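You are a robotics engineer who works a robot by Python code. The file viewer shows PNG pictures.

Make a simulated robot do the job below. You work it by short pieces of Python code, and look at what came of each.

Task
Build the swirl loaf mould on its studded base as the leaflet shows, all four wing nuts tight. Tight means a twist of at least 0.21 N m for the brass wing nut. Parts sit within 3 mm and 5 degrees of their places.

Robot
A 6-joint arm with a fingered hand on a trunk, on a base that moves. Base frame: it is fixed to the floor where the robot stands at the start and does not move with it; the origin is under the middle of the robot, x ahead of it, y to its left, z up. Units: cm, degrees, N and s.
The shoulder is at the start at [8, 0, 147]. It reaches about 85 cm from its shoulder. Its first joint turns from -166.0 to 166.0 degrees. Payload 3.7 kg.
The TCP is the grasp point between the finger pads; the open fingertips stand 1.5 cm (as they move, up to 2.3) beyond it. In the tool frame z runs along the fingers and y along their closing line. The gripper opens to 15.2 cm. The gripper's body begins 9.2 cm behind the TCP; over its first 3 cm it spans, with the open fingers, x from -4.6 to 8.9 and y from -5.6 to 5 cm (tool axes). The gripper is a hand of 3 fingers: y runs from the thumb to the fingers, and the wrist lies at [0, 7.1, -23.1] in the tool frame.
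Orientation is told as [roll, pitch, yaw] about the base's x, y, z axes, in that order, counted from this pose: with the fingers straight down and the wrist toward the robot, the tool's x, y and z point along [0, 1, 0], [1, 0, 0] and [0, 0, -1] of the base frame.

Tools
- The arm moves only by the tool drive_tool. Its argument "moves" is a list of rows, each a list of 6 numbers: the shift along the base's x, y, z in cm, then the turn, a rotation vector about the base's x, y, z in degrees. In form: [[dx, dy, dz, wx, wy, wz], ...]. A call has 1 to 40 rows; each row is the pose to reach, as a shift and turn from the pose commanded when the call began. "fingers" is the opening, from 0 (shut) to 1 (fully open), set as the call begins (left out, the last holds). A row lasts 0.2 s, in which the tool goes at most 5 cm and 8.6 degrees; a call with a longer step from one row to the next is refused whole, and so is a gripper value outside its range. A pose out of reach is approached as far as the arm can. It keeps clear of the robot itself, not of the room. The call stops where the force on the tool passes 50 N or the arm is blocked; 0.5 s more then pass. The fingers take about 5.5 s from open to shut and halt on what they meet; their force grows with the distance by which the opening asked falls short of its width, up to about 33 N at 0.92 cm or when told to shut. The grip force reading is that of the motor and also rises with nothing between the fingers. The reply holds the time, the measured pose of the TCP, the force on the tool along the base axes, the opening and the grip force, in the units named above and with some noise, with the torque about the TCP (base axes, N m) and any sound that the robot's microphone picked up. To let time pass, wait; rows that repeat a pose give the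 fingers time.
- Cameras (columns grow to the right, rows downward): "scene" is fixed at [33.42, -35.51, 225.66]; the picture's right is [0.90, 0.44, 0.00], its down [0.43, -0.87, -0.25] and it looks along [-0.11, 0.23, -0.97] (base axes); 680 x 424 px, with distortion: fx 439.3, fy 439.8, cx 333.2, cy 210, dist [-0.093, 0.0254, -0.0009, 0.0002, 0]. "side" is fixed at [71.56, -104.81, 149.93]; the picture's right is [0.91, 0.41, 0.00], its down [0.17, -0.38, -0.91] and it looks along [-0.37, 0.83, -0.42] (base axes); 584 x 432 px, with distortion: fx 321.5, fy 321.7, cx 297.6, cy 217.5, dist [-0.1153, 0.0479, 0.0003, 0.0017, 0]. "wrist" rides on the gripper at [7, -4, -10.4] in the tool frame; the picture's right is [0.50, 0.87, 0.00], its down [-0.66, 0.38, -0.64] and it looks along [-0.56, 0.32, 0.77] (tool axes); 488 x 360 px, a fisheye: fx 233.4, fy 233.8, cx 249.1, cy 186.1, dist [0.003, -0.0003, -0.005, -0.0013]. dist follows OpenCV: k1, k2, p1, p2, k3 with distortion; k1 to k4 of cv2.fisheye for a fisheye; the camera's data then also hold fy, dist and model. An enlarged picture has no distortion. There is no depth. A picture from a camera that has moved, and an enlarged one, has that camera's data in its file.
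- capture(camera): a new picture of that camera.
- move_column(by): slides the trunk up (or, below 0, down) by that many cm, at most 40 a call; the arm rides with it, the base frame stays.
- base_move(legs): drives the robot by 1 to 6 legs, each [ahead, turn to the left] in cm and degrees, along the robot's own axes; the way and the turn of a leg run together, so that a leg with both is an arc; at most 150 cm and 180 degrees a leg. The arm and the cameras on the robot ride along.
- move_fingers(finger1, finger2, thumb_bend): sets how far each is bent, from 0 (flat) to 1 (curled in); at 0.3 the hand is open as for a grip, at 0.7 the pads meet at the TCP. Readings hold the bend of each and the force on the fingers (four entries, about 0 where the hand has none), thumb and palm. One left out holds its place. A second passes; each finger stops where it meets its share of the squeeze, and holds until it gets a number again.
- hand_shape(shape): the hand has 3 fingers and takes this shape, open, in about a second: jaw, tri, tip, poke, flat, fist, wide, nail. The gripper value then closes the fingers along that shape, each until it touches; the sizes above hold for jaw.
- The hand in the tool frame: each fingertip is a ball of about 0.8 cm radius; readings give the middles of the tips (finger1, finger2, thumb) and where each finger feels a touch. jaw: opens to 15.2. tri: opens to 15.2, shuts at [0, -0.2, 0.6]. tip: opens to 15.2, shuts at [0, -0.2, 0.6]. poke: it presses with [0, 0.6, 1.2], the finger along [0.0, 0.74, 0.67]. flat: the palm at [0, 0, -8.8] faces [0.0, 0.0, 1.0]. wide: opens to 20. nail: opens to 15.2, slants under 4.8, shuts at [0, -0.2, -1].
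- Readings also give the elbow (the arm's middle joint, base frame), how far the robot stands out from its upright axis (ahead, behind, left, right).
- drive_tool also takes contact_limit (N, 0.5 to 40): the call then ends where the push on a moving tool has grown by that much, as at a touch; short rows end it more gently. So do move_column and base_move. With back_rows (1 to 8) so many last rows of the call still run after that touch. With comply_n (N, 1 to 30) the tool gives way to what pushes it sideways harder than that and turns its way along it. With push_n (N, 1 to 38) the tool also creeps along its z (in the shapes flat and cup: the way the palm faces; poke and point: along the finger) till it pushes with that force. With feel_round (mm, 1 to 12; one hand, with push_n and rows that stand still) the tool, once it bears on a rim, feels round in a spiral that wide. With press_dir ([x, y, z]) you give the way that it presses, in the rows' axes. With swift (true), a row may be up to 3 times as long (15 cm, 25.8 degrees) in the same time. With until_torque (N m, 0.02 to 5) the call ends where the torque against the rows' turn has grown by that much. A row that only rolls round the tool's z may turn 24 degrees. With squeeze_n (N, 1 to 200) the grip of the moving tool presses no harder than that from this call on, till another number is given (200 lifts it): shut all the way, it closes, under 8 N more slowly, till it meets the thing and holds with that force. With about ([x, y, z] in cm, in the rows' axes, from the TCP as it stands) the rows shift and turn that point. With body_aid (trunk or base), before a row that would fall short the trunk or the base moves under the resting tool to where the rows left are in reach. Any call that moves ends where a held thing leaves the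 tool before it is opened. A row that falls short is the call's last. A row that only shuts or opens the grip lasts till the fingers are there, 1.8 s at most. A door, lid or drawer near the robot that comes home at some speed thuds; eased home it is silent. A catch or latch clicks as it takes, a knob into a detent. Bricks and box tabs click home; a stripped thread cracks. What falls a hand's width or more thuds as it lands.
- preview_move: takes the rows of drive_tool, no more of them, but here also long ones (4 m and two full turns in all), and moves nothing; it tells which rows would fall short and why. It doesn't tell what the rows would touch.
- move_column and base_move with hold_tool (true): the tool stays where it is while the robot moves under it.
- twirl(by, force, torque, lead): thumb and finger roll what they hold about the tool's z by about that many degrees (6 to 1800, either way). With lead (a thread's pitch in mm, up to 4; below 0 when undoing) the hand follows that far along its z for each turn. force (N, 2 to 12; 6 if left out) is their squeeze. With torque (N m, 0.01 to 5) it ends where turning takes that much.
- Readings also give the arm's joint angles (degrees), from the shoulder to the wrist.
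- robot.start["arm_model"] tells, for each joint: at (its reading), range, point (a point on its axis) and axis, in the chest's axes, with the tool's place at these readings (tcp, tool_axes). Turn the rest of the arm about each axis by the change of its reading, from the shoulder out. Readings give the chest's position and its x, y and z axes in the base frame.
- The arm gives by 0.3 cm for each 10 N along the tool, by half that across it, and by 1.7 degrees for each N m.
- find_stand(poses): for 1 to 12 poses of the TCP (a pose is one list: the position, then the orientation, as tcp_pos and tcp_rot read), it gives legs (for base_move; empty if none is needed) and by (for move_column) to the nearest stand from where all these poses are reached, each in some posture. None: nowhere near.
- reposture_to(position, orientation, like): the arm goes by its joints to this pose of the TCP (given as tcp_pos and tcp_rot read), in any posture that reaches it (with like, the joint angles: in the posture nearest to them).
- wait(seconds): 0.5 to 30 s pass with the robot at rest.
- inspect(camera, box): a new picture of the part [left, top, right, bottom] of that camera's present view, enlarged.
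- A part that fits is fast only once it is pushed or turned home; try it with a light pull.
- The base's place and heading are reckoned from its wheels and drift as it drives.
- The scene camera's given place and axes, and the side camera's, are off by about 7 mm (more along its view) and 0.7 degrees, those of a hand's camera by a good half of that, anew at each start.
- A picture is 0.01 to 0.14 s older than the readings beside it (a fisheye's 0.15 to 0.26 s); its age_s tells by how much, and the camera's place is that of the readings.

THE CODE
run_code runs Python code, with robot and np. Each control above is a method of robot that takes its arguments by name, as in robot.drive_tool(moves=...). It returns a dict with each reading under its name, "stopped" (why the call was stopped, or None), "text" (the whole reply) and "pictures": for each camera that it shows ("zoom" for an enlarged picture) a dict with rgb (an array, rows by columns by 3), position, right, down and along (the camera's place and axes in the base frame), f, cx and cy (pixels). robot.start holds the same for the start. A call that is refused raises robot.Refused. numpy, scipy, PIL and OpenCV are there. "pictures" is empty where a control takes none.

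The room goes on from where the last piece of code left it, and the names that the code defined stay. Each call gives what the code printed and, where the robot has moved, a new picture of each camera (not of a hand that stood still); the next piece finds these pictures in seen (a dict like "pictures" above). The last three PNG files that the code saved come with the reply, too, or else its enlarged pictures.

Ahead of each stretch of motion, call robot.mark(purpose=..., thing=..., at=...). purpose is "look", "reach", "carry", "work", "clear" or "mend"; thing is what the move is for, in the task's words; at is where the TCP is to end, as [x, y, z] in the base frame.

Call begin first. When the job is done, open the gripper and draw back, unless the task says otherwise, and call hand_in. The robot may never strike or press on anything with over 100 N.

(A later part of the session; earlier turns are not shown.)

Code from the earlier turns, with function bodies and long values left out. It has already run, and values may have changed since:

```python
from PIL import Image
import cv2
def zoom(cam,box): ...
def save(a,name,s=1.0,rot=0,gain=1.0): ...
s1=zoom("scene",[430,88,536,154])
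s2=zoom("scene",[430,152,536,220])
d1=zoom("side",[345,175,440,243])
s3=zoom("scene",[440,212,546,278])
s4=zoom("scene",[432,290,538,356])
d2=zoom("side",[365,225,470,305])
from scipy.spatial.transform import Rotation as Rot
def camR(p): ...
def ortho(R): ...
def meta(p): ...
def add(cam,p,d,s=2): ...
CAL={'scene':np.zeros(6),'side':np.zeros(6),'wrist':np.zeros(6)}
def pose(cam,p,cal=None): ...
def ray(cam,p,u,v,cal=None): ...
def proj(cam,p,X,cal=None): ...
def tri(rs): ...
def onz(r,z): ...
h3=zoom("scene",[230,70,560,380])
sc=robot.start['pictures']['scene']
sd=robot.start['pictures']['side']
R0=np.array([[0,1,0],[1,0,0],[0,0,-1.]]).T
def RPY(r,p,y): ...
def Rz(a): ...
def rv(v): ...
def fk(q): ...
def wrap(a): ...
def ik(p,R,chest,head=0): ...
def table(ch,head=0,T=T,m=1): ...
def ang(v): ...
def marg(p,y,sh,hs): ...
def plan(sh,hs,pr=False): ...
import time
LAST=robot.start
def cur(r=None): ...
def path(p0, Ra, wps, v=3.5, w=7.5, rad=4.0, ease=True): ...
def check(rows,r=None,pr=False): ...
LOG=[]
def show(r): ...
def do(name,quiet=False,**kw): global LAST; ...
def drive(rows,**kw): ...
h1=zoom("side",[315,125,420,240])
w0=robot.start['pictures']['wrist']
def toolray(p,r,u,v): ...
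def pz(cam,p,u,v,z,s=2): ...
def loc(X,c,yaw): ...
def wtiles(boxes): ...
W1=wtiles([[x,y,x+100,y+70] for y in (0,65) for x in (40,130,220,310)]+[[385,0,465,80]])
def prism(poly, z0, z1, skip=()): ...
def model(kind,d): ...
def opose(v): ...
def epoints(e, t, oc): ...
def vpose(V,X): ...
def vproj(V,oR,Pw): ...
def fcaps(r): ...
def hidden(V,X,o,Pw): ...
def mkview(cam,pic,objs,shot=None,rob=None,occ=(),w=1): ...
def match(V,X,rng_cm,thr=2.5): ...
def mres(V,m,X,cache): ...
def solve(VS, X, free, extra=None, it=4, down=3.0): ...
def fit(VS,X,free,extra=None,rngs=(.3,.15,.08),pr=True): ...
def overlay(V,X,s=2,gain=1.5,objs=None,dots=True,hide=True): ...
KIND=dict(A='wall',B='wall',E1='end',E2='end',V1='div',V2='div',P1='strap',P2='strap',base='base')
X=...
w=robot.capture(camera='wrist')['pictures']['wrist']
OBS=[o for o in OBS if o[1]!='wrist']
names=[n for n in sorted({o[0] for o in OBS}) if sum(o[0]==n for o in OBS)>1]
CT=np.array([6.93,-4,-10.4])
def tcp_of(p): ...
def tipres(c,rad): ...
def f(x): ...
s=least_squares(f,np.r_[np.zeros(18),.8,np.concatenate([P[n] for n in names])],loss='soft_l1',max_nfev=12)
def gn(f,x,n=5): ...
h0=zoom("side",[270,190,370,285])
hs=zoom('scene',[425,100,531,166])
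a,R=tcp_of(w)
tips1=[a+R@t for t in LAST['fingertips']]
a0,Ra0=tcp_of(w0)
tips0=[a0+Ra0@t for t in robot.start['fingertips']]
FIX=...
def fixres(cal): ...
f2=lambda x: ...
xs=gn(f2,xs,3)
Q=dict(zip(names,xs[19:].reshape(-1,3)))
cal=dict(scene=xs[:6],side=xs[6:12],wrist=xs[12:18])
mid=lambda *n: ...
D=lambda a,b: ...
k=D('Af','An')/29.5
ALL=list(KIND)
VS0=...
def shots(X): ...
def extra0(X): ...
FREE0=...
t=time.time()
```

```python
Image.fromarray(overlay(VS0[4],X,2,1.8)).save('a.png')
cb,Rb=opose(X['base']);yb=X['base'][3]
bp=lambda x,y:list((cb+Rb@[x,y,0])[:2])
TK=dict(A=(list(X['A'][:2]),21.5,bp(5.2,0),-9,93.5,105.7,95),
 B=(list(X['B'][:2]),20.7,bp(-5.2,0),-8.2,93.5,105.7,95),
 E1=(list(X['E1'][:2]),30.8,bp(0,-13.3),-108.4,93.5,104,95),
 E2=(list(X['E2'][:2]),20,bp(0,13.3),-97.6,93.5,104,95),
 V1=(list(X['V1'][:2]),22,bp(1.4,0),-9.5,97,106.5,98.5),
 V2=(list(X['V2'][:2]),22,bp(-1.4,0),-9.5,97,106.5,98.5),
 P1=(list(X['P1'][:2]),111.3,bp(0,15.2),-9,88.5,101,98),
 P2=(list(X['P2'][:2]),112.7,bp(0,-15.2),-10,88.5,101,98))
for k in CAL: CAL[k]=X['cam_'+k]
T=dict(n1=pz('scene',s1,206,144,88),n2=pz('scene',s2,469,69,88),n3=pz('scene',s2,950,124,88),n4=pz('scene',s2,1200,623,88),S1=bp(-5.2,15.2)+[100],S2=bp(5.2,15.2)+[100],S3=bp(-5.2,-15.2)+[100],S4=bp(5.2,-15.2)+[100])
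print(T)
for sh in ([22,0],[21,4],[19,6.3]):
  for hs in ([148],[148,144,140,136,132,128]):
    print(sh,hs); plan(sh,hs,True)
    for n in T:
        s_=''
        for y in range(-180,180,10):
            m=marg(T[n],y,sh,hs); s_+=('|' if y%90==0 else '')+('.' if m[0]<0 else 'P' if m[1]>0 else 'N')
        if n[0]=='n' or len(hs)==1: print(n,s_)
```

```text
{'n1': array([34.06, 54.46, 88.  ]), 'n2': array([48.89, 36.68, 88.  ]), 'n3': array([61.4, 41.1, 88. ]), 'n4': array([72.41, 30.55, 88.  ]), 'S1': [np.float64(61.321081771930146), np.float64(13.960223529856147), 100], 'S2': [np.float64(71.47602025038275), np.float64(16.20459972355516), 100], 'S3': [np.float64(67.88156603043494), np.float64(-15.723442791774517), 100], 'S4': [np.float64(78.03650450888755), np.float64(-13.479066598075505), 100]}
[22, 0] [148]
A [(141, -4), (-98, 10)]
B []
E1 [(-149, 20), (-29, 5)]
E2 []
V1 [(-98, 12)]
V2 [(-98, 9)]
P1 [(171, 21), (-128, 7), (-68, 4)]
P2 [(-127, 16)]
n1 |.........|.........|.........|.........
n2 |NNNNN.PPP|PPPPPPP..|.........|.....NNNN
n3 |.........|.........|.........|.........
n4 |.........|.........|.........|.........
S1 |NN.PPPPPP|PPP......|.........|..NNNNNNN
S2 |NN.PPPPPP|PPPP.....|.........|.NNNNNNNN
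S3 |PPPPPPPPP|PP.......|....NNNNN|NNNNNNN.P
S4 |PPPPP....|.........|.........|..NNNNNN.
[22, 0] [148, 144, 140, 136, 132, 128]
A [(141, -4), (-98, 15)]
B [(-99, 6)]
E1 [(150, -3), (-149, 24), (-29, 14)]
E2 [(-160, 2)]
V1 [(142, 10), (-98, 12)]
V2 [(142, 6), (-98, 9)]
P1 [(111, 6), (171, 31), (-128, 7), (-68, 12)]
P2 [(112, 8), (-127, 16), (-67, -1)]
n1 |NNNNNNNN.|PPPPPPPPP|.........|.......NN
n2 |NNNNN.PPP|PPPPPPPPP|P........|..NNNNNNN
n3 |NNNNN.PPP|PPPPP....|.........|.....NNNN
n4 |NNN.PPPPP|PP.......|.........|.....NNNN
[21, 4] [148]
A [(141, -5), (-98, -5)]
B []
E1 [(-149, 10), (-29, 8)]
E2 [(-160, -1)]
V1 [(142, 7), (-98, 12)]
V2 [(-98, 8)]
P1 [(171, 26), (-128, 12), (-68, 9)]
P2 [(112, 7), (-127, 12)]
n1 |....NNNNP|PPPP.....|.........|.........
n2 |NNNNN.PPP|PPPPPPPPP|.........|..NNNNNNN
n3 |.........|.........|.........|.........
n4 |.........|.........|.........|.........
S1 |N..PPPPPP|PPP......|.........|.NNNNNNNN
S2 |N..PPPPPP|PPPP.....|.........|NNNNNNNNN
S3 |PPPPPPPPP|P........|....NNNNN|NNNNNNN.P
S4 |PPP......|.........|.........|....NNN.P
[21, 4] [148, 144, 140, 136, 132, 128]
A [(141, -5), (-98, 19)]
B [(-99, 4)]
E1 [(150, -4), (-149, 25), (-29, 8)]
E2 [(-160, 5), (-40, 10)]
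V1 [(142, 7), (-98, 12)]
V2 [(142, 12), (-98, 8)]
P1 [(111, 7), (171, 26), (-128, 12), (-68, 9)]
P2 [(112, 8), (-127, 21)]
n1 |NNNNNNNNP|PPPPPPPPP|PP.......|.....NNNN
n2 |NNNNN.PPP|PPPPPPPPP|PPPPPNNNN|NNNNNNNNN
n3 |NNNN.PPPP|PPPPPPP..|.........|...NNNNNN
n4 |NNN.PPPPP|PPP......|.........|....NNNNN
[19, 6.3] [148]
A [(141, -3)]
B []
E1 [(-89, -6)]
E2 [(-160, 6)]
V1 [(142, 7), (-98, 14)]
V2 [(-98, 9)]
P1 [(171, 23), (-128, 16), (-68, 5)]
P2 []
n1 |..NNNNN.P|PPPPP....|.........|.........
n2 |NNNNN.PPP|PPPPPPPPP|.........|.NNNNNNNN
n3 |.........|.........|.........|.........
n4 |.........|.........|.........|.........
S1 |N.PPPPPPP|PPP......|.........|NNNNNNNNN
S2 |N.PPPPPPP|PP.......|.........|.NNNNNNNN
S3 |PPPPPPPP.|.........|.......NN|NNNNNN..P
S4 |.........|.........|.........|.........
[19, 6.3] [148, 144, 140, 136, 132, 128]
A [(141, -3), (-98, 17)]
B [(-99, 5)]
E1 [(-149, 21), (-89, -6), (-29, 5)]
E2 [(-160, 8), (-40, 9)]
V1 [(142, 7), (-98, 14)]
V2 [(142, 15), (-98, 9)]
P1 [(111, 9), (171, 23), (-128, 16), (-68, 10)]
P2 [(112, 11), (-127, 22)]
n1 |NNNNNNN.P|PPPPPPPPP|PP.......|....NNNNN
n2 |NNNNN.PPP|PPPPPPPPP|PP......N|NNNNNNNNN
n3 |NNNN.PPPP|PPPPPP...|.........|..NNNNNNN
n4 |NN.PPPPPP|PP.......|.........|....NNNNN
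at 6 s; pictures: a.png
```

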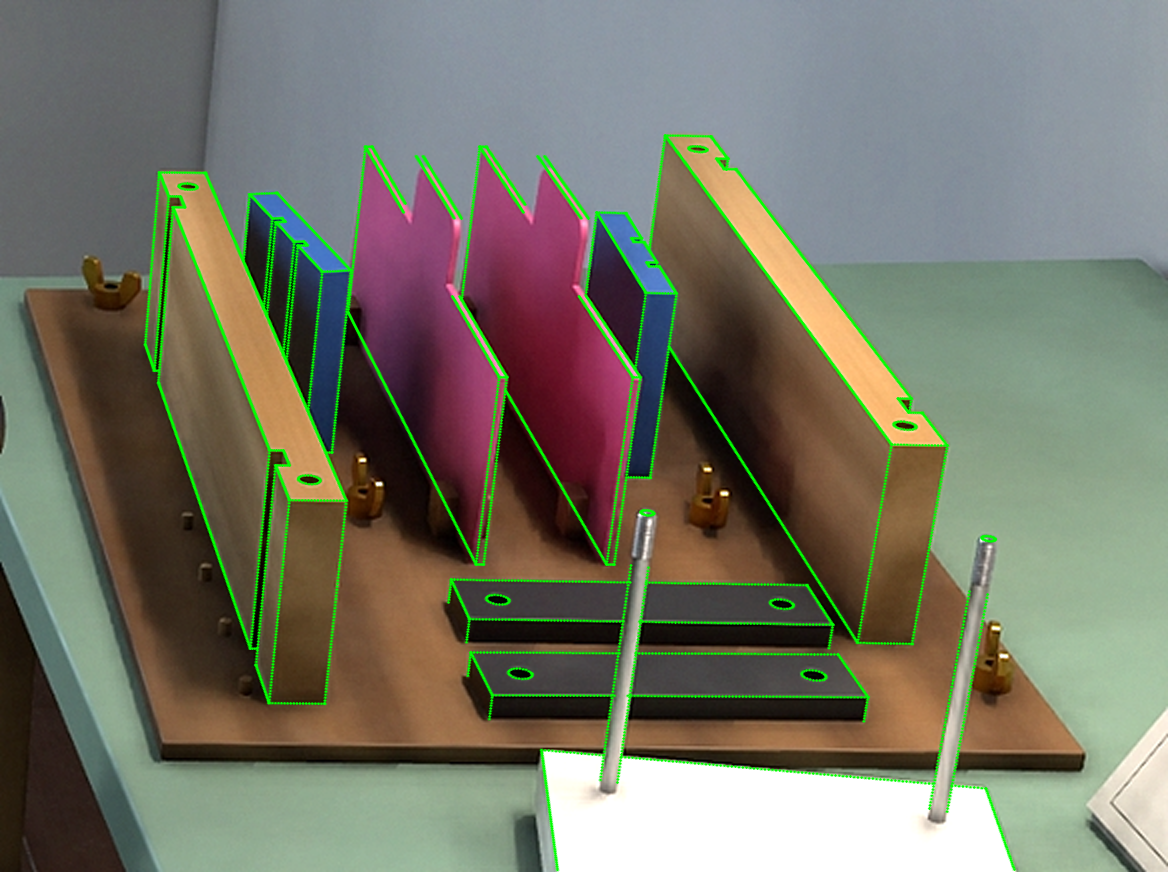

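```python
X['d_div'][3]=3.5;FREE0['d_div']=[0,1,2,4];FREE0['d_base']=[0,1,3,4,5,6,7]
def eul(R): return Rot.from_matrix(R@R0.T).as_euler('xyz',degrees=True)
def campose():
    global WPIC
    WPIC=robot.capture(camera='wrist')['pictures']['wrist'];return tcp_of(WPIC)
def fing(r): return 2*(r-.87)/15.2
nA=Rz(21.5)[:,0];gA=X['A'][:3]+.61*nA;gA[2]=97.6
p_,R_=cur();p_=p_+[.2,0,0]
rows=path(p_,RPY(0,0,-97.9),[(gA,RPY(0,0,-98.5))],v=2.5)
print(check(rows))
robot.mark(purpose='reach',thing='first side wall',at=[*gA[:2],93.5])
r=drive(rows,fingers=fing(3.2));print(gA,r['fingertips'],r['chest position'],r['chest axes'],r['robot x, y, heading'])
a,R=campose();print(a,eul(R))
def fkpose(r):
    p,R,_=fk(np.array(r['joint angles']));C=ortho(np.array(r['chest axes']).T);return np.array(r['chest position'])+C@p,C@R
for n,r_ in [('s',robot.start)]+LOG: print(r_['tcp_pos'],r_['tcp_rot'],fkpose(r_)[0],eul(fkpose(r_)[1]))
```

```text
19.338189614092073
t 7.4 pos [44.04, 35.39, 97.55] rot [0.1, -0.3, -98.1] F [0.1, 0.2, -0.4] T [-0.04, -0.01, 0.04] w 4.74 ff 0.1 [0.0, 0.0, 0.1, 0.1, 0.0, 0.1] stop: None
    ["joints allow a turn about the tool's z of: [10.0, -80.0]"]
[44.38 35.41 97.6 ] [[2.69, 1.67, 0.61], [-2.68, 1.63, 0.59], [-0.08, -3.23, 0.59]] [13.99, 0.06, 147.04] [[1.0, 0.0025, -0.0001], [-0.0025, 1.0, -0.0002], [0.0001, 0.0002, 1.0]] [14.09, -0.14, -0.1]
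[44.32 35.46 97.57] [  0.07  -0.38 -98.14]
[32.92, 0.01, 79.87] [-0.1, 0.0, -0.1] [33.01 -0.11 79.86] [-0. -0.  0.]
[30.2, 30.51, 103.8] [0.0, 0.0, -97.8] [ 30.19  30.54 103.86] [  0.17  -0.03 -97.73]
[44.19, 30.71, 103.91] [0.3, 0.1, -97.5] [ 43.93  30.8  103.99] [  0.25   0.02 -97.61]
[44.04, 35.39, 97.55] [0.1, -0.3, -98.1] [44.03 35.4  97.52] [  0.1   -0.32 -98.14]
at 7 s; pictures: scene, wrist, side
```

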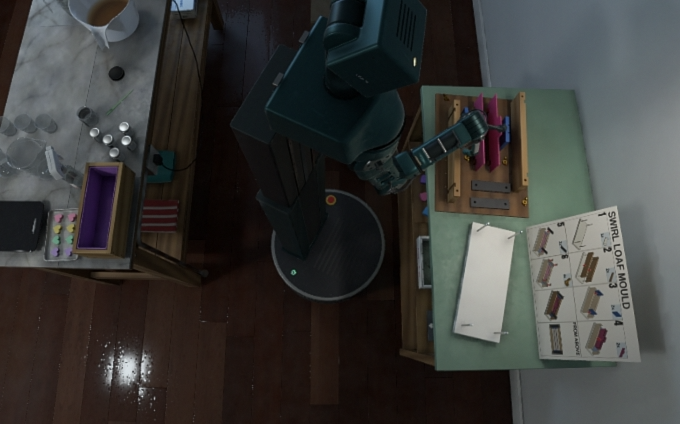

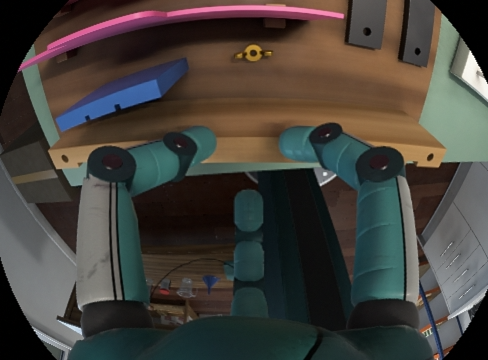

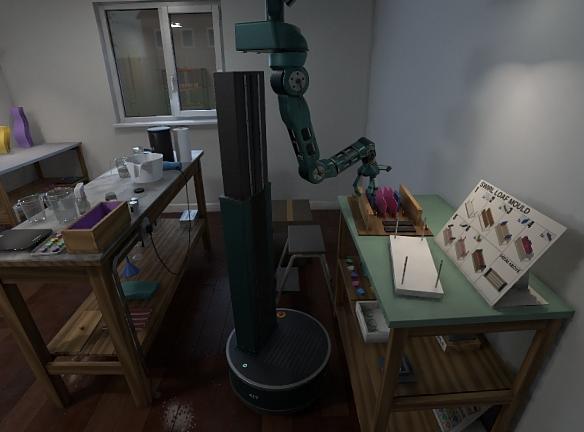

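```python
def wfix(p,r=None):
    r=r or LAST;p=dict(p);R=tcp_of(p)[1];p['given']=p['position'];p['position']=np.array(r['tcp_pos'])+R@CT;return p
def wtiles(boxes): return [wfix(zoom('wrist',b)) for b in boxes]
def sq(u,v,h): return [max(u-h,0),max(v-h,0),min(u+h,488),min(v+h,360)]
for V in VS0:
    if V['cam']=='wrist': V['pic']=wfix(V['pic'],LOG[1][1])
LOOSE={'sh1':3}
def shots(X): return np.concatenate([np.r_[X[k][:3]/.05,X[k][3:]/.08]/LOOSE.get(k,1) for k in X if k.startswith('sh')])
W2=wtiles([sq(72,145,24),sq(430,150,26),sq(120,95,40),sq(190,80,45),sq(255,50,45),sq(250,140,45),sq(330,60,45),sq(395,45,40),sq(465,70,22)])
X['sh2']=np.zeros(6);X['sh1'][:3]=[.2,.1,.05]
V2_=[mkview('wrist',p,ALL,'sh2',LAST) for p in W2]
fit(V2_,X,{'sh2':range(6)},None,rngs=(.4,.25,.12))
VS0+=V2_
sd_=fit(VS0,X,FREE0,extra0,rngs=(.1,.08,.06))
Image.fromarray(np.vstack([np.hstack([overlay(V,X,1,1.5) for V in V2_[i:i+3]]) for i in (0,3)])).save('a.png')
```

```text
sh2 [0.032, 0.086, 0.29, -0.179, -0.389, 0.151] +- [0.011, 0.012, 0.007, 0.031, 0.032, 0.009]
[('wr', 89, 0.43), ('wr', 46, 0.38), ('wr', 145, 0.26), ('wr', 121, 0.62), ('wr', 62, 0.18), ('wr', 31, 0.39), ('wr', 133, 1.31), ('wr', 347, 0.54), ('wr', 314, 0.61)]
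cam_scene [-1.247, -1.041, 0.651, 0.759, 0.605, -0.338] +- [0.171, 0.137, 0.355, 0.034, 0.044, 0.101]
cam_side [-0.002, -0.308, 1.472, -0.107, 0.194, 0.277] +- [0.256, 0.078, 0.388, 0.02, 0.094, 0.051]
cam_wrist [-0.01, 0.126, 0.393, -0.416, 0.12, 0.232] +- [0.019, 0.016, 0.04, 0.039, 0.073, 0.081]
sh1 [0.233, 0.203, 0.056, -0.074, -0.052, 0.173] +- [0.018, 0.023, 0.018, 0.044, 0.044, 0.013]
tiprad [0.93] +- [0.009]
d_wall [33.937, 1.956, 7.904, 15.209, 0.382, 12.651, 13.979, 0.487] +- [0.09, 0.007, 0.025, 0.04, 0.005, 0.036, 0.039, 0.01]
d_end [9.178, 1.18, 7.916, 1.17, 1.609, 0.398] +- [0.028, 0.005, 0.028, 0.012, 0.012, 0.011]
d_div [26.284, 0.284, 7.737, 3.5, 2.856] +- [0.077, 0.004, 0.029, 0.015]
d_strap [13.104, 3.353, 0.956, 5.172, 0.409] +- [0.036, 0.01, 0.018, 0.014, 0.004]
d_base [14.246, 35.697, 2.271, 5.173, 15.21, 10.164, 0.271, 0.195] +- [0.039, 0.094, 0.014, 0.04, 0.03, 0.003, 0.006]
A [43.807, 35.198, 94.9, 201.563, 0.0, 0.0] +- [0.023, 0.016, 0.039, 0.103]
B [62.693, 48.574, 94.903, 20.757, 0.0, 0.0] +- [0.048, 0.052, 0.04, 0.105]
E1 [43.677, 45.775, 94.912, 210.881, 0.0, 0.0] +- [0.032, 0.027, 0.04, 0.109]
E2 [56.634, 48.753, 94.912, 20.102, 0.0, 0.0] +- [0.038, 0.045, 0.041, 0.144]
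V1 [49.007, 45.882, 94.734, 22.082, 0.0, 0.0] +- [0.029, 0.034, 0.041, 0.105]
V2 [53.598, 47.765, 94.738, 22.075, 0.0, 0.0] +- [0.034, 0.041, 0.042, 0.106]
P1 [60.162, 30.662, 87.953, 21.362, 0.0, 0.0] +- [0.038, 0.035, 0.052, 0.119]
P2 [61.893, 24.984, 87.949, 22.704, 0.0, 0.0] +- [0.046, 0.045, 0.052, 0.116]
base [69.703, 0.29, 88.579, 12.524, 0.0, 0.0] +- [0.089, 0.103, 0.051, 0.104]
[('sc', 1258, 0.3), ('sc', 936, 0.48), ('sc', 291, 0.32), ('sc', 287, 0.42), ('si', 2354, 0.34), ('si', 717, 0.54), ('wr', 363, 0.39), ('wr', 184, 0.26), ('wr', 116, 1.13), ('wr', 163, 0.31), ('wr', 234, 0.24), ('wr', 86, 0.31), ('wr', 38, 0.45), ('wr', 98, 0.31), ('wr', 311, 0.38), ('wr', 87, 0.34), ('wr', 46, 0.3), ('wr', 144, 0.25), ('wr', 122, 0.37), ('wr', 54, 0.15), ('wr', 31, 0.42), ('wr', 116, 0.49), ('wr', 344, 0.23), ('wr', 314, 0.21)]
at 7 s; pictures: a.png
```

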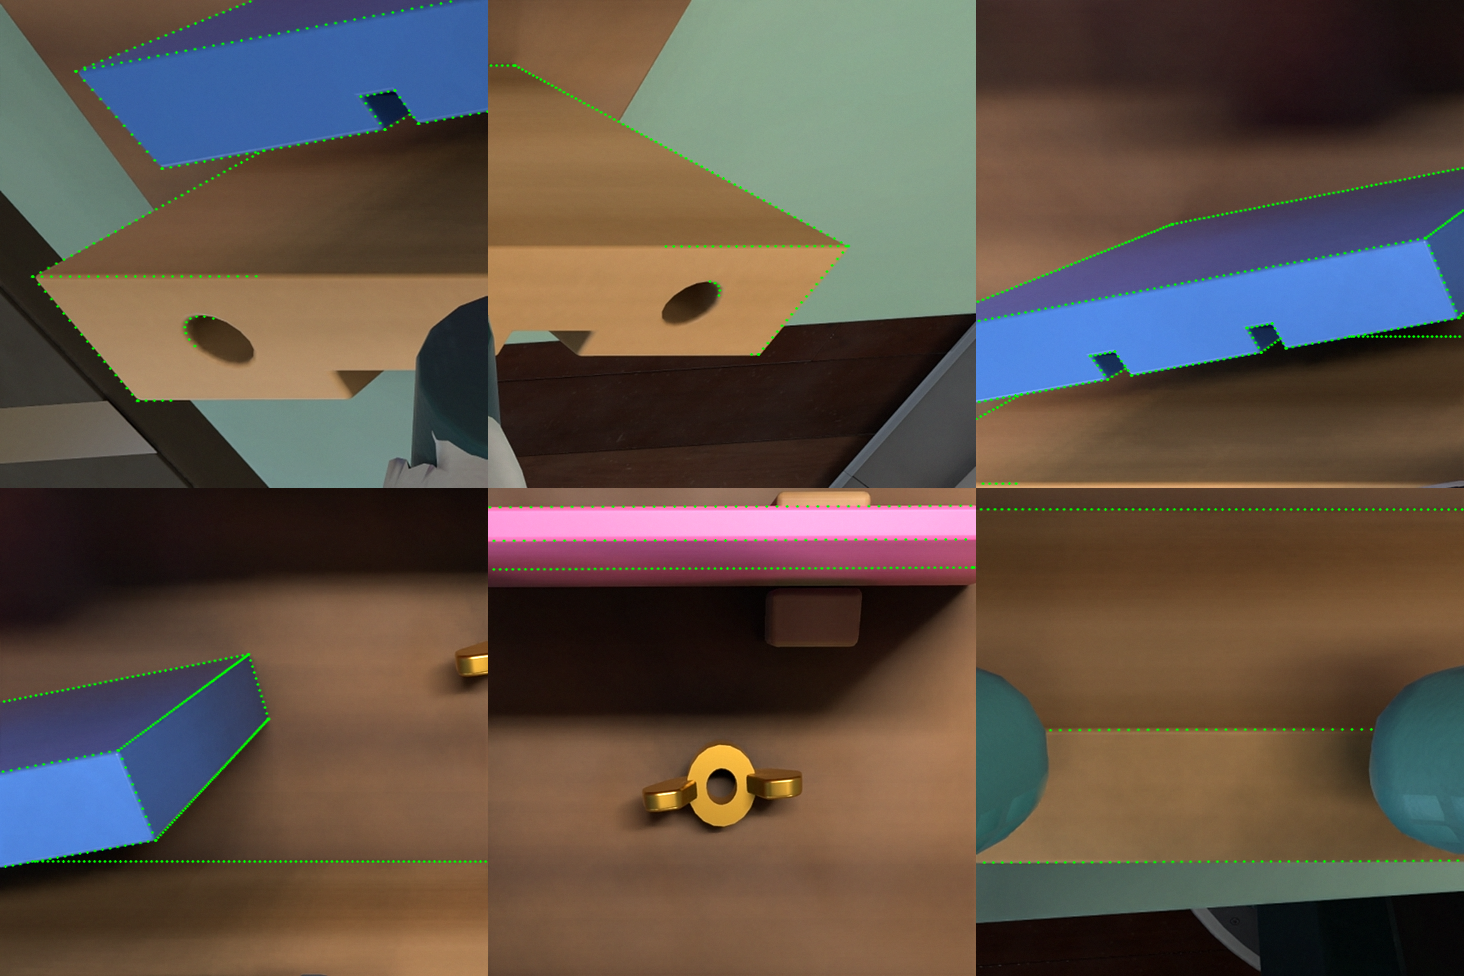

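```python
FREE0['sh2']=range(6);FREE0['V1']=range(6);FREE0['V2']=range(6)
for uv in [(113,164),(178,141)]:
    o,d=ray('wrist',wfix(WPIC),*uv);a,R=cur();o,d=R.T@(o-a),R.T@d; print(o+d*(0.95-o[0])/d[0])
sd_=fit(VS0,X,FREE0,extra0,rngs=(.06,.06,.06))
print(fixres(CAL),tipres(X['cam_wrist'],X['tiprad'][0]))
```

```text
[ 0.95 -5.83 -4.4 ]
[ 0.95 -4.09 -1.52]
cam_scene [-1.163, -1.036, 0.865, 0.759, 0.601, -0.324] +- [0.179, 0.144, 0.369, 0.034, 0.045, 0.114]
cam_side [0.041, -0.214, 1.655, -0.11, 0.206, 0.271] +- [0.287, 0.083, 0.401, 0.021, 0.107, 0.056]
cam_wrist [-0.068, 0.189, 0.318, -0.22, 0.345, 0.358] +- [0.025, 0.023, 0.043, 0.078, 0.098, 0.091]
sh1 [0.31, 0.16, -0.163, 0.079, 0.263, 0.114] +- [0.039, 0.046, 0.046, 0.083, 0.08, 0.072]
tiprad [0.922] +- [0.009]
d_wall [33.914, 1.954, 7.899, 15.197, 0.382, 12.641, 13.967, 0.487] +- [0.095, 0.007, 0.026, 0.042, 0.005, 0.037, 0.041, 0.01]
d_end [9.178, 1.179, 7.904, 1.169, 1.61, 0.398] +- [0.029, 0.005, 0.028, 0.012, 0.013, 0.011]
d_div [26.032, 0.285, 7.717, 3.5, 2.712] +- [0.077, 0.004, 0.029, 0.015]
d_strap [13.096, 3.348, 0.959, 5.167, 0.409] +- [0.038, 0.011, 0.018, 0.015, 0.004]
d_base [14.236, 35.668, 2.271, 5.168, 15.198, 10.159, 0.271, 0.195] +- [0.041, 0.099, 0.015, 0.042, 0.032, 0.003, 0.006]
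A [43.85, 35.208, 94.793, 201.554, 0.0, 0.0] +- [0.038, 0.047, 0.051, 0.118]
B [62.722, 48.57, 94.794, 20.742, 0.0, 0.0] +- [0.066, 0.075, 0.052, 0.119]
E1 [43.724, 45.778, 94.798, 210.859, 0.0, 0.0] +- [0.048, 0.058, 0.052, 0.123]
E2 [56.67, 48.752, 94.798, 20.073, 0.0, 0.0] +- [0.057, 0.07, 0.052, 0.154]
V1 [49.098, 45.778, 94.609, 22.08, -0.448, 1.2] +- [0.047, 0.061, 0.053, 0.119, 0.08, 0.083]
V2 [53.696, 47.641, 94.608, 22.1, -0.549, 1.493] +- [0.052, 0.067, 0.053, 0.123, 0.09, 0.087]
P1 [60.189, 30.667, 87.853, 21.367, 0.0, 0.0] +- [0.052, 0.055, 0.063, 0.131]
P2 [61.918, 24.999, 87.848, 22.718, 0.0, 0.0] +- [0.058, 0.06, 0.063, 0.129]
base [69.717, 0.326, 88.476, 12.513, 0.0, 0.0] +- [0.099, 0.11, 0.063, 0.118]
sh2 [0.117, 0.025, 0.072, -0.011, -0.053, 0.079] +- [0.037, 0.045, 0.041, 0.074, 0.071, 0.072]
[('sc', 1284, 0.26), ('sc', 949, 0.44), ('sc', 291, 0.35), ('sc', 287, 0.41), ('si', 2401, 0.3), ('si', 717, 0.56), ('wr', 397, 0.4), ('wr', 185, 0.27), ('wr', 123, 0.76), ('wr', 163, 0.25), ('wr', 239, 0.27), ('wr', 85, 0.28), ('wr', 39, 0.47), ('wr', 98, 0.3), ('wr', 314, 0.39), ('wr', 87, 0.23), ('wr', 47, 0.11), ('wr', 144, 0.31), ('wr', 121, 0.3), ('wr', 60, 0.24), ('wr', 31, 0.39), ('wr', 126, 0.54), ('wr', 346, 0.19), ('wr', 314, 0.18)]
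[ 1.21 -0.83  2.22 -0.86  1.06  0.37  0.27  0.37  0.25  0.31  0.32  0.41  0.27  0.51  0.3   1.92  1.22 -0.64] [ 0.04 -0.   -0.03 -0.02 -0.   -0.04  0.04  0.03  0.01 -0.02 -0.02 -0.01  0.02 -0.01  0.01  0.01 -0.04 -0.05 -0.02  0.04  0.04  0.03]
at 7 s; pictures: none, as the robot has not moved
```

```python
def fcaps(r):
    a,R=cur(r);C=[]
    for tp in r['fingertips']:
        tp=np.array(tp);rr=np.hypot(*tp[:2]);u=np.r_[tp[:2]/rr,0];z=np.array([0,0,1.])
        j=[u*3.7-z*9.2,u*np.interp(rr,[.8,3.2,4.3,8.4],[4.4,5.85,6.4,7.0])-z*4.4,u*np.interp(rr,[.8,3.2,4.3,8.4],[1.9,4.1,5.3,8.6])+z*(tp[2]-2.0),tp]
        C+=[(a+R@j[i],a+R@j[i+1],[1.25,1.2,1.05][i]) for i in range(3)]
    wv=a+R@[0,7.1,-23.1]
    arm=[(a+R@[0,0,-12.5],a+R@[0,0,-13],5.6),(a+R@[0,0,-14],wv,4.5),(wv,np.array(r['elbow']),6),(a+R@[4,-2.3,-11],a+R@[8,-4.6,-11],2)]
    return C,arm
def delta(pa,Ra,pb,Rb): return np.r_[np.array(pb)-pa,Rot.from_matrix(Rb@Ra.T).as_rotvec(degrees=True)]
def true_pose(sh=None):
    p,R=cur()
    if sh: return p+X[sh][:3],rv(X[sh][3:])@R
    return p,R
Z=[0]*6
gA=X['A'][:3]+.62*nA;gA[2]=93.4
rows=path(*true_pose('sh2'),[([*gA[:2],96.4],RPY(0,0,-98.0)),(gA,RPY(0,0,-98.0))],v=1.5,rad=.5)
r=drive(rows)
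robot.mark(purpose='reach',thing='first side wall',at=list(gA))
r=drive([Z],fingers=2.5/15.2);print(r['text'])
```

```text
t 8.8 pos [44.47, 35.48, 93.38] rot [-0.1, 0.1, -98.1] F [-0.8, 0.0, -0.2] T [-0.01, 0.0, -0.03] w 4.75 ff 0.1 [0.1, 0.0, 0.1, 0.0, 0.0, 0.0] stop: None
    ["joints allow a turn about the tool's z of: [10.0, -90.0]"]
t 10.5 pos [44.47, 35.47, 93.38] rot [-0.2, 0.1, -98.1] F [-0.8, -0.5, -0.7] T [-0.05, 0.06, 0.02] w 2.68 ff 9.4 [11.3, 18.2, 0.0, 0.1, 6.5, 0.1] stop: None
    ['mean force: [-0.21, -0.06, -0.02]', 'touch: [[0.38, 0.71, 0.8], [-1.84, 1.01, 0.59], [-0.51, -0.75, 0.06]]', "joints allow a turn about the tool's z of: [10.0, -90.0]"]
clock: 10.5
tcp_pos: [44.47, 35.47, 93.38]
tcp_rot: [-0.2, 0.1, -98.1]
force: [-0.8, -0.5, -0.7]
mean force: [-0.21, -0.06, -0.02]
wrist_torque: [-0.05, 0.06, 0.02]
gripper_width: 2.68
finger_force: 9.4
shape: jaw
bend: [0.71, 0.61, 0.65]
finger forces: [11.3, 18.2, 0.0, 0.1, 6.5, 0.1]
fingertips: [[0.89, 0.52, 0.22], [-2.26, 1.23, 0.56], [-0.02, -1.05, 0.05]]
touch: [[0.38, 0.71, 0.8], [-1.84, 1.01, 0.59], [-0.51, -0.75, 0.06]]
joint angles: [-52.7, 9.8, 0.0, 93.1, 19.9, -67.8, 149.3]
elbow: [27.65, 7.14, 114.09]
joints allow a turn about the tool's z of: [10.0, -90.0]
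trunk travel left (down, up): [-83.0, 1.0]
robot x, y, heading: [14.09, -0.14, -0.1]
stands out: [40.6, 26.8, 41.8, 30.4]
chest position: [13.98, 0.03, 147.04]
chest axes: [[1.0, 0.0025, 0.0], [-0.0025, 1.0, 0.0], [0.0, 0.0, 1.0]]
at 10 s; pictures: scene, wrist, side
```

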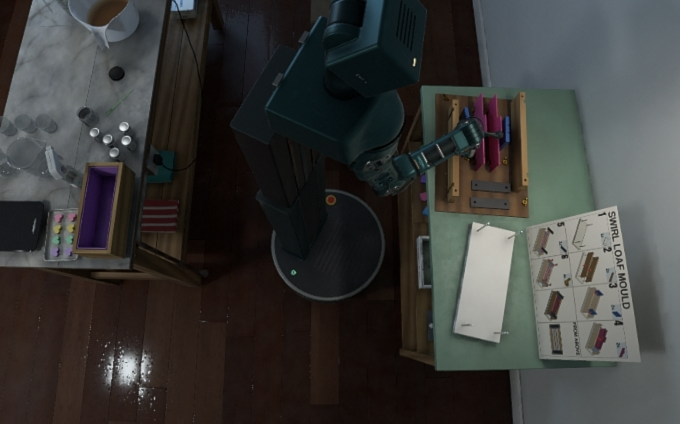

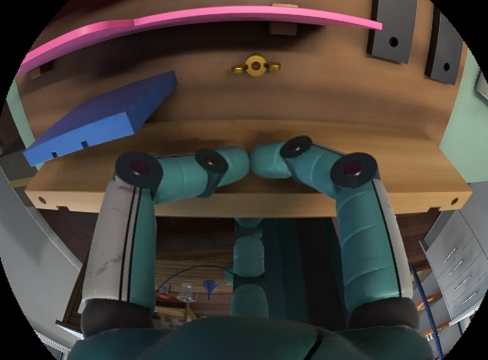

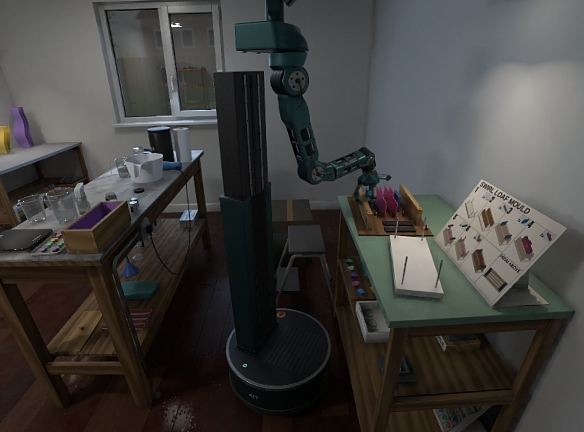

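```python
BASEPIC=dict(scene=meta(sc),side=meta(sd))
def fz(cam,Pw,h=None):
    u,v=proj(cam,BASEPIC[cam],np.array(Pw,float));h=h or (53 if cam=='scene' else 47);k=.62 if cam=='scene' else .74
    return zoom(cam,[u-h,v-h*k,u+h,v+h*k])
def wz(Pw,h=32):
    u,v=proj('wrist',wfix(WPIC),np.array(Pw,float))
    if not(-h*.3<u<488+h*.3 and -h*.3<v<360+h*.3): return None
    u=np.clip(u,h,488-h);v=np.clip(v,h,360-h)
    try: return wfix(zoom('wrist',sq(u,v,h)))
    except robot.Refused as e: print(e);return None
def W(nm,*l): c,R=opose(X[nm]);return c+R@np.array(l,float)
NS=[2]
def newshot():
    NS[0]+=1;k='sh%d'%NS[0];X[k]=np.zeros(6);campose();return k
def wviews(pts,objs,sh,occ=(),h=32):
    ps=[wz(p,h) for p in pts];return [mkview('wrist',p,objs,sh,LAST,occ) for p in ps if p is not None]
def fviews(cps,objs,occ=()): return [mkview(c,fz(c,p),objs,None,LAST,occ) for c,p in cps]
def montage(VS,name='a.png',n=3,h=420,gain=1.5,**kw):
    ims=[overlay(V,X,2,gain,**kw) for V in VS];ims=[cv2.resize(i,(int(i.shape[1]*h/i.shape[0]),h),interpolation=cv2.INTER_AREA) for i in ims]
    rows=[np.hstack(ims[i:i+n]) for i in range(0,len(ims),n)];w=max(r.shape[1] for r in rows)
    Image.fromarray(np.vstack([np.pad(r,((0,0),(0,w-r.shape[1]),(0,0))) for r in rows])).save(name)
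def clone(a,b): X[b]=X[a].copy();KIND[b]=KIND[a];return b
def shp(sh,k=1): return lambda X:np.r_[X[sh][:3]/.1,X[sh][3:]/.15]/k
clone('A','A1');X['A1'][:3]-=.4*nA
sh=newshot();rest=[k for k in ALL if k!='A']
Va=wviews([W('A1',0,15,-2),W('A1',0,-15,-2),W('A1',0,0,0),W('A1',-1,0,-8),W('E1',0,0,-2),W('P1',-5,-2,0)],['A1']+rest,sh)+fviews([('side',W('A1',0,-5,-4)),('scene',W('A1',0,10,0)),('scene',W('A1',0,-10,0))],['A1'],rest)
_=fit(Va,X,{'A1':range(6),sh:range(6)},shp(sh),rngs=(.5,.3,.15,.08))
montage(Va[:3]+Va[6:])
```

```text
A1 [43.392, 35.013, 94.872, 201.54, 1.34, -3.314] +- [0.005, 0.009, 0.009, 0.015, 0.035, 0.056]
sh3 [-0.0, 0.023, 0.016, 0.001, -0.071, 0.024] +- [0.013, 0.013, 0.007, 0.038, 0.047, 0.015]
[('wr', 94, 0.41), ('wr', 152, 0.37), ('wr', 10, 0.56), ('wr', 8, 0.26), ('wr', 98, 0.11), ('wr', 255, 0.26), ('si', 342, 0.36), ('sc', 226, 0.52), ('sc', 158, 0.28)]
at 10 s; pictures: a.png
```

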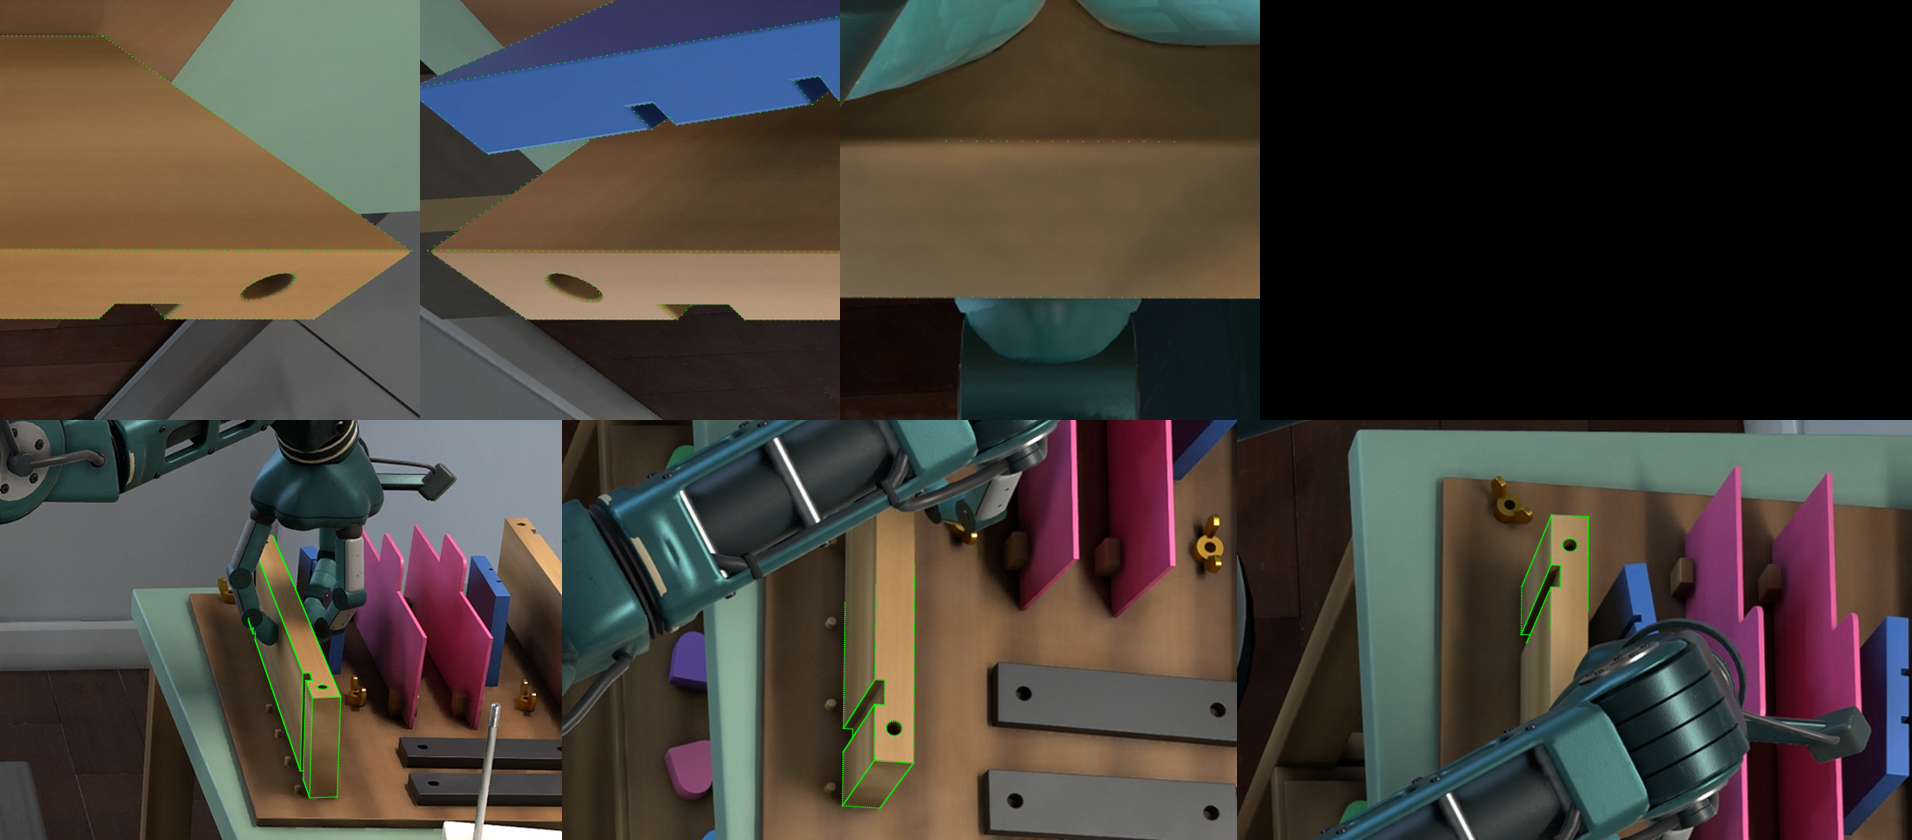

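```python
def tool_for(nm,sh,c,R):
    p,Rt=true_pose(sh);c0,Ro=opose(X[nm]);dR=R@Ro.T;return np.array(c)+dR@(p-c0),dR@Rt
def bpose(x,y,z,yaw=0,b='base'): c,R=opose(X[b]);return c+R@[x,y,z],R@Rz(yaw)
def go(wps,sh=None,v=3,w=7,rad=4,need=0.3,**kw):
    rows=path(*true_pose(sh),wps,v=v,w=w,rad=rad);m=check(rows)
    print('rows',len(rows),'margin',round(m,1))
    if m<need: check(rows,pr=True);raise RuntimeError('out of reach')
    return drive(rows,**kw)
sx,sy,sH=X['d_base'][3:6];wH=X['d_wall'][2]
up=tool_for('A1',sh,X['A'][:3]+[0,0,13],Rz(201.5))
tg=tool_for('A1',sh,*bpose(sx,0,sH+wH+.9,180));print(up[0],eul(up[1]),tg[0],eul(tg[1]))
rows=path(*true_pose(sh),[up,tg],v=2.6,rad=3);print(len(rows),check(rows),robot.preview_move(moves=rows.tolist())['text'])
robot.mark(purpose='carry',thing='first side wall',at=list(tg[0]))
r=go([up,tg],sh,v=2.6,rad=3);print(r['fingertips'],r['joint angles'])
```

```text
[ 44.84  35.65 106.25] [ -3.22  -1.68 -98.07] [ 75.81   1.73 105.89] [  -3.22   -1.68 -107.06]
24 11.464464972928369 every row is in reach
fingertips at the last pose, as now bent (base frame): [[76.5, 1.0, 105.6], [73.3, 1.1, 105.4], [76.1, 2.7, 105.8]]
rows 24 margin 11.5
t 15.9 pos [75.93, 1.7, 105.69] rot [-2.8, -1.8, -107.2] F [-0.6, -0.2, -2.9] T [0.02, -0.04, 0.0] w 2.73 ff 8.9 [4.7, 8.2, 0.0, 0.0, 3.5, 0.0] stop: None
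    ['touch: [[0.59, 0.93, 0.26], [-1.61, 0.96, 0.53], [-0.62, -1.22, 0.3]]', "joints allow a turn about the tool's z of: [60.0, -30.0]"]
[[1.1, 0.71, 0.33], [-2.25, 1.26, 0.76], [-0.05, -1.56, 0.35]] [5.3, 46.1, 0.0, 58.4, 38.1, -96.2, 110.3]
at 16 s; pictures: scene, wrist, side
```

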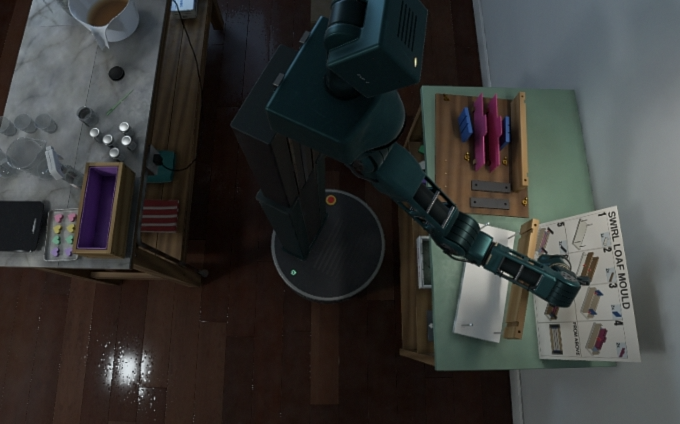

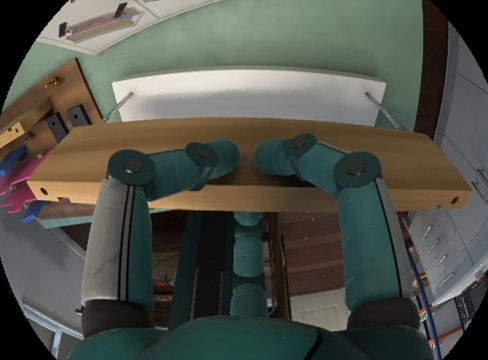

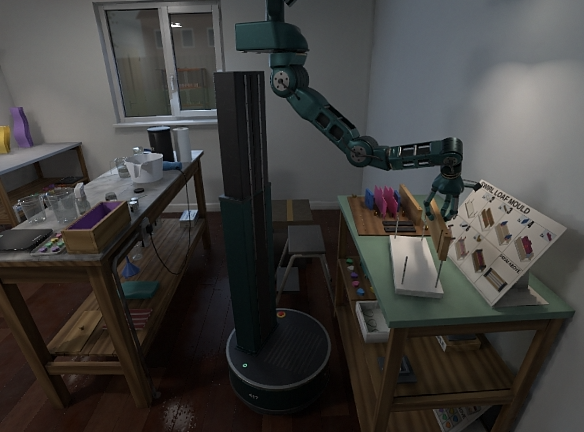

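```python
def setpose(nm,c,R):
    zz=R[:,2];ax=np.cross([0,0,1.],zz);t=np.degrees(np.arcsin(np.linalg.norm(ax)))*ax/(np.linalg.norm(ax)+1e-12);Y=rv(t).T@R
    X[nm]=np.r_[c,ang(Y[:,0]),t[:2]]
def rel(nm,b='base'):
    cb,Rb=opose(X[b]);c,R=opose(X[nm]);return Rb.T@(c-cb),Rb.T@R
def wallrep(nm,side):
    c,R=rel(nm);sx,sy,sH=X['d_base'][3:6]
    for s_ in (-1,1):
        t=c+R@[0,s_*sy,0];b=c+R@[0,s_*sy,-X['d_wall'][2]];st=np.array([side*sx,np.sign(t[1])*sy,sH]);print('bottom-stud',(b-st).round(3).tolist(),'top',(t-st).round(3).tolist())
clone('A','A2');setpose('A2',*bpose(sx,0,sH+wH+.7,180))
sh=newshot();rest=[k for k in ALL if k!='A']
Va=wviews([W('A2',0,15,-1),W('A2',0,-15,-1),W('base',sx,sy,5),W('base',sx,-sy,5),W('base',7,0,0),W('P2',3,2,0)],['A2']+rest,sh)+fviews([('side',W('A2',0,10,-9)),('side',W('A2',0,-15,-7)),('scene',W('A2',0,12,-4)),('scene',W('A2',0,-12,-4))],['A2','base'],rest)
_=fit(Va[-4:],X,{'A2':range(6)},None,rngs=(.6,.4,.2,.1))
_=fit(Va[:-4],X,{sh:range(6)},shp(sh,3),rngs=(.5,.3,.15))
_=fit(Va,X,{'A2':range(6),sh:range(6)},shp(sh,3),rngs=(.15,.08))
wallrep('A2',1)
montage(Va[:4]+Va[-4:],n=4,h=380)
```

```text
A2 [74.85, 1.683, 106.878, -169.05, -1.219, 0.519] +- [0.006, 0.008, 0.013, 0.018, 0.045, 0.055]
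[('si', 736, 0.53), ('si', 524, 0.47), ('sc', 458, 0.54), ('sc', 232, 0.57)]
sh4 [-0.013, 0.351, -0.048, -0.176, 0.527, 0.137] +- [0.016, 0.02, 0.01, 0.032, 0.038, 0.013]
[('wr', 42, 4.38), ('wr', 363, 2.52), ('wr', 127, 1.42), ('wr', 122, 0.94), ('wr', 13, 1.88), ('wr', 208, 1.59)]
A2 [74.832, 1.661, 106.917, -169.001, -1.088, 0.462] +- [0.005, 0.006, 0.009, 0.015, 0.029, 0.055]
sh4 [-0.118, 0.2, -0.01, 0.118, 0.273, 0.13] +- [0.016, 0.016, 0.011, 0.024, 0.038, 0.01]
[('wr', 22, 2.26), ('wr', 367, 0.7), ('wr', 127, 0.65), ('wr', 105, 0.38), ('wr', 13, 2.59), ('wr', 215, 0.62), ('si', 734, 0.51), ('si', 523, 0.47), ('sc', 454, 0.57), ('sc', 232, 0.71)]
bottom-stud [0.421, 0.055, 0.124] top [0.515, 0.188, 8.022]
bottom-stud [-0.379, 0.07, 0.644] top [-0.284, 0.203, 8.542]
at 16 s; pictures: none, as the robot has not moved
```

```python
def montage(VS,name='a.png',n=3,h=420,gain=1.5,**kw):
    ims=[overlay(V,X,2,gain,**kw) for V in VS];ims=[cv2.resize(i,(int(i.shape[1]*h/i.shape[0]),h),interpolation=cv2.INTER_AREA) for i in ims]
    tile(ims,name,n)
def tile(ims,name='a.png',n=3):
    rows=[np.hstack(ims[i:i+n]) for i in range(0,len(ims),n)];w=max(r.shape[1] for r in rows)
    im=Image.fromarray(np.vstack([np.pad(r,((0,0),(0,w-r.shape[1]),(0,0))) for r in rows]));im.thumbnail((1600,1400),Image.LANCZOS);im.save(name)
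VG=VS0+Va;FREEG={**FREE0,'A2':range(6),sh:range(6)};LOOSE.update(sh2=1.5,sh4=1.5)
t=time.time();_=fit(VG,X,FREEG,extra0,rngs=(.1,.07,.06));print(time.time()-t)
wallrep('A2',1)
montage(Va[:4],'a.png',n=4,h=400);montage(Va[-4:],'b.png',n=2,h=480)
```

```text
cam_scene [-1.287, -1.033, 0.423, 0.748, 0.598, -0.223] +- [0.126, 0.108, 0.211, 0.026, 0.035, 0.084]
cam_side [-0.269, -0.281, 1.175, -0.151, 0.295, 0.325] +- [0.207, 0.063, 0.218, 0.016, 0.079, 0.043]
cam_wrist [-0.039, 0.168, 0.335, -0.304, 0.225, 0.336] +- [0.024, 0.023, 0.044, 0.078, 0.09, 0.081]
sh1 [0.377, 0.158, -0.112, 0.027, 0.174, 0.072] +- [0.041, 0.056, 0.043, 0.084, 0.08, 0.071]
tiprad [0.923] +- [0.009]
d_wall [34.018, 1.961, 7.939, 15.247, 0.383, 12.675, 14.008, 0.488] +- [0.057, 0.005, 0.016, 0.025, 0.004, 0.022, 0.024, 0.008]
d_end [9.212, 1.184, 7.941, 1.175, 1.615, 0.4] +- [0.021, 0.004, 0.019, 0.011, 0.012, 0.011]
d_div [26.112, 0.286, 7.724, 3.5, 2.695] +- [0.05, 0.003, 0.019, 0.013]
d_strap [13.129, 3.358, 0.971, 5.182, 0.408] +- [0.024, 0.008, 0.015, 0.009, 0.004]
d_base [14.287, 35.794, 2.271, 5.183, 15.248, 10.217, 0.273, 0.197] +- [0.025, 0.06, 0.009, 0.025, 0.021, 0.002, 0.006]
A [43.898, 35.209, 94.76, 201.457, 0.0, 0.0] +- [0.042, 0.058, 0.051, 0.087]
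B [62.853, 48.575, 94.759, 20.653, 0.0, 0.0] +- [0.053, 0.069, 0.052, 0.089]
E1 [43.788, 45.816, 94.762, 210.758, 0.0, 0.0] +- [0.05, 0.068, 0.052, 0.093]
E2 [56.782, 48.77, 94.761, 19.966, 0.0, 0.0] +- [0.051, 0.069, 0.052, 0.126]
V1 [49.189, 45.798, 94.55, 21.968, -0.693, 1.716] +- [0.048, 0.067, 0.052, 0.088, 0.067, 0.048]
V2 [53.809, 47.662, 94.551, 22.003, -0.63, 1.666] +- [0.05, 0.069, 0.052, 0.092, 0.077, 0.062]
P1 [60.283, 30.62, 87.792, 21.24, 0.0, 0.0] +- [0.04, 0.052, 0.057, 0.103]
P2 [62.003, 24.936, 87.791, 22.624, 0.0, 0.0] +- [0.04, 0.05, 0.057, 0.1]
base [69.788, 0.167, 88.421, 12.42, 0.0, 0.0] +- [0.059, 0.062, 0.057, 0.087]
sh2 [0.181, 0.032, 0.114, -0.028, -0.175, 0.036] +- [0.042, 0.058, 0.043, 0.08, 0.078, 0.071]
A2 [74.924, 1.502, 106.951, -169.101, -1.116, 0.445] +- [0.061, 0.065, 0.047, 0.089, 0.037, 0.06]
sh4 [-0.018, 0.046, 0.052, 0.051, 0.14, 0.095] +- [0.064, 0.062, 0.044, 0.08, 0.079, 0.071]
[('sc', 1313, 0.22), ('sc', 965, 0.43), ('sc', 291, 0.45), ('sc', 287, 0.42), ('si', 2399, 0.3), ('si', 719, 0.43), ('wr', 444, 0.2), ('wr', 192, 0.21), ('wr', 123, 0.39), ('wr', 163, 0.26), ('wr', 266, 0.22), ('wr', 85, 0.26), ('wr', 38, 0.49), ('wr', 97, 0.26), ('wr', 317, 0.38), ('wr', 125, 0.3), ('wr', 88, 0.52), ('wr', 153, 0.26), ('wr', 121, 0.35), ('wr', 61, 0.22), ('wr', 31, 0.49), ('wr', 133, 0.37), ('wr', 345, 0.17), ('wr', 314, 0.18), ('wr', 10, 1.43), ('wr', 335, 0.31), ('wr', 126, 0.49), ('wr', 103, 0.29), ('wr', 13, 2.36), ('wr', 209, 0.48), ('si', 740, 0.44), ('si', 526, 0.44), ('sc', 458, 0.57), ('sc', 227, 0.57)]
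7.410771369934082
bottom-stud [0.43, 0.054, 0.106] top [0.524, 0.192, 8.043]
bottom-stud [-0.376, 0.07, 0.645] top [-0.282, 0.207, 8.582]
at 16 s; pictures: a.png, b.png
```

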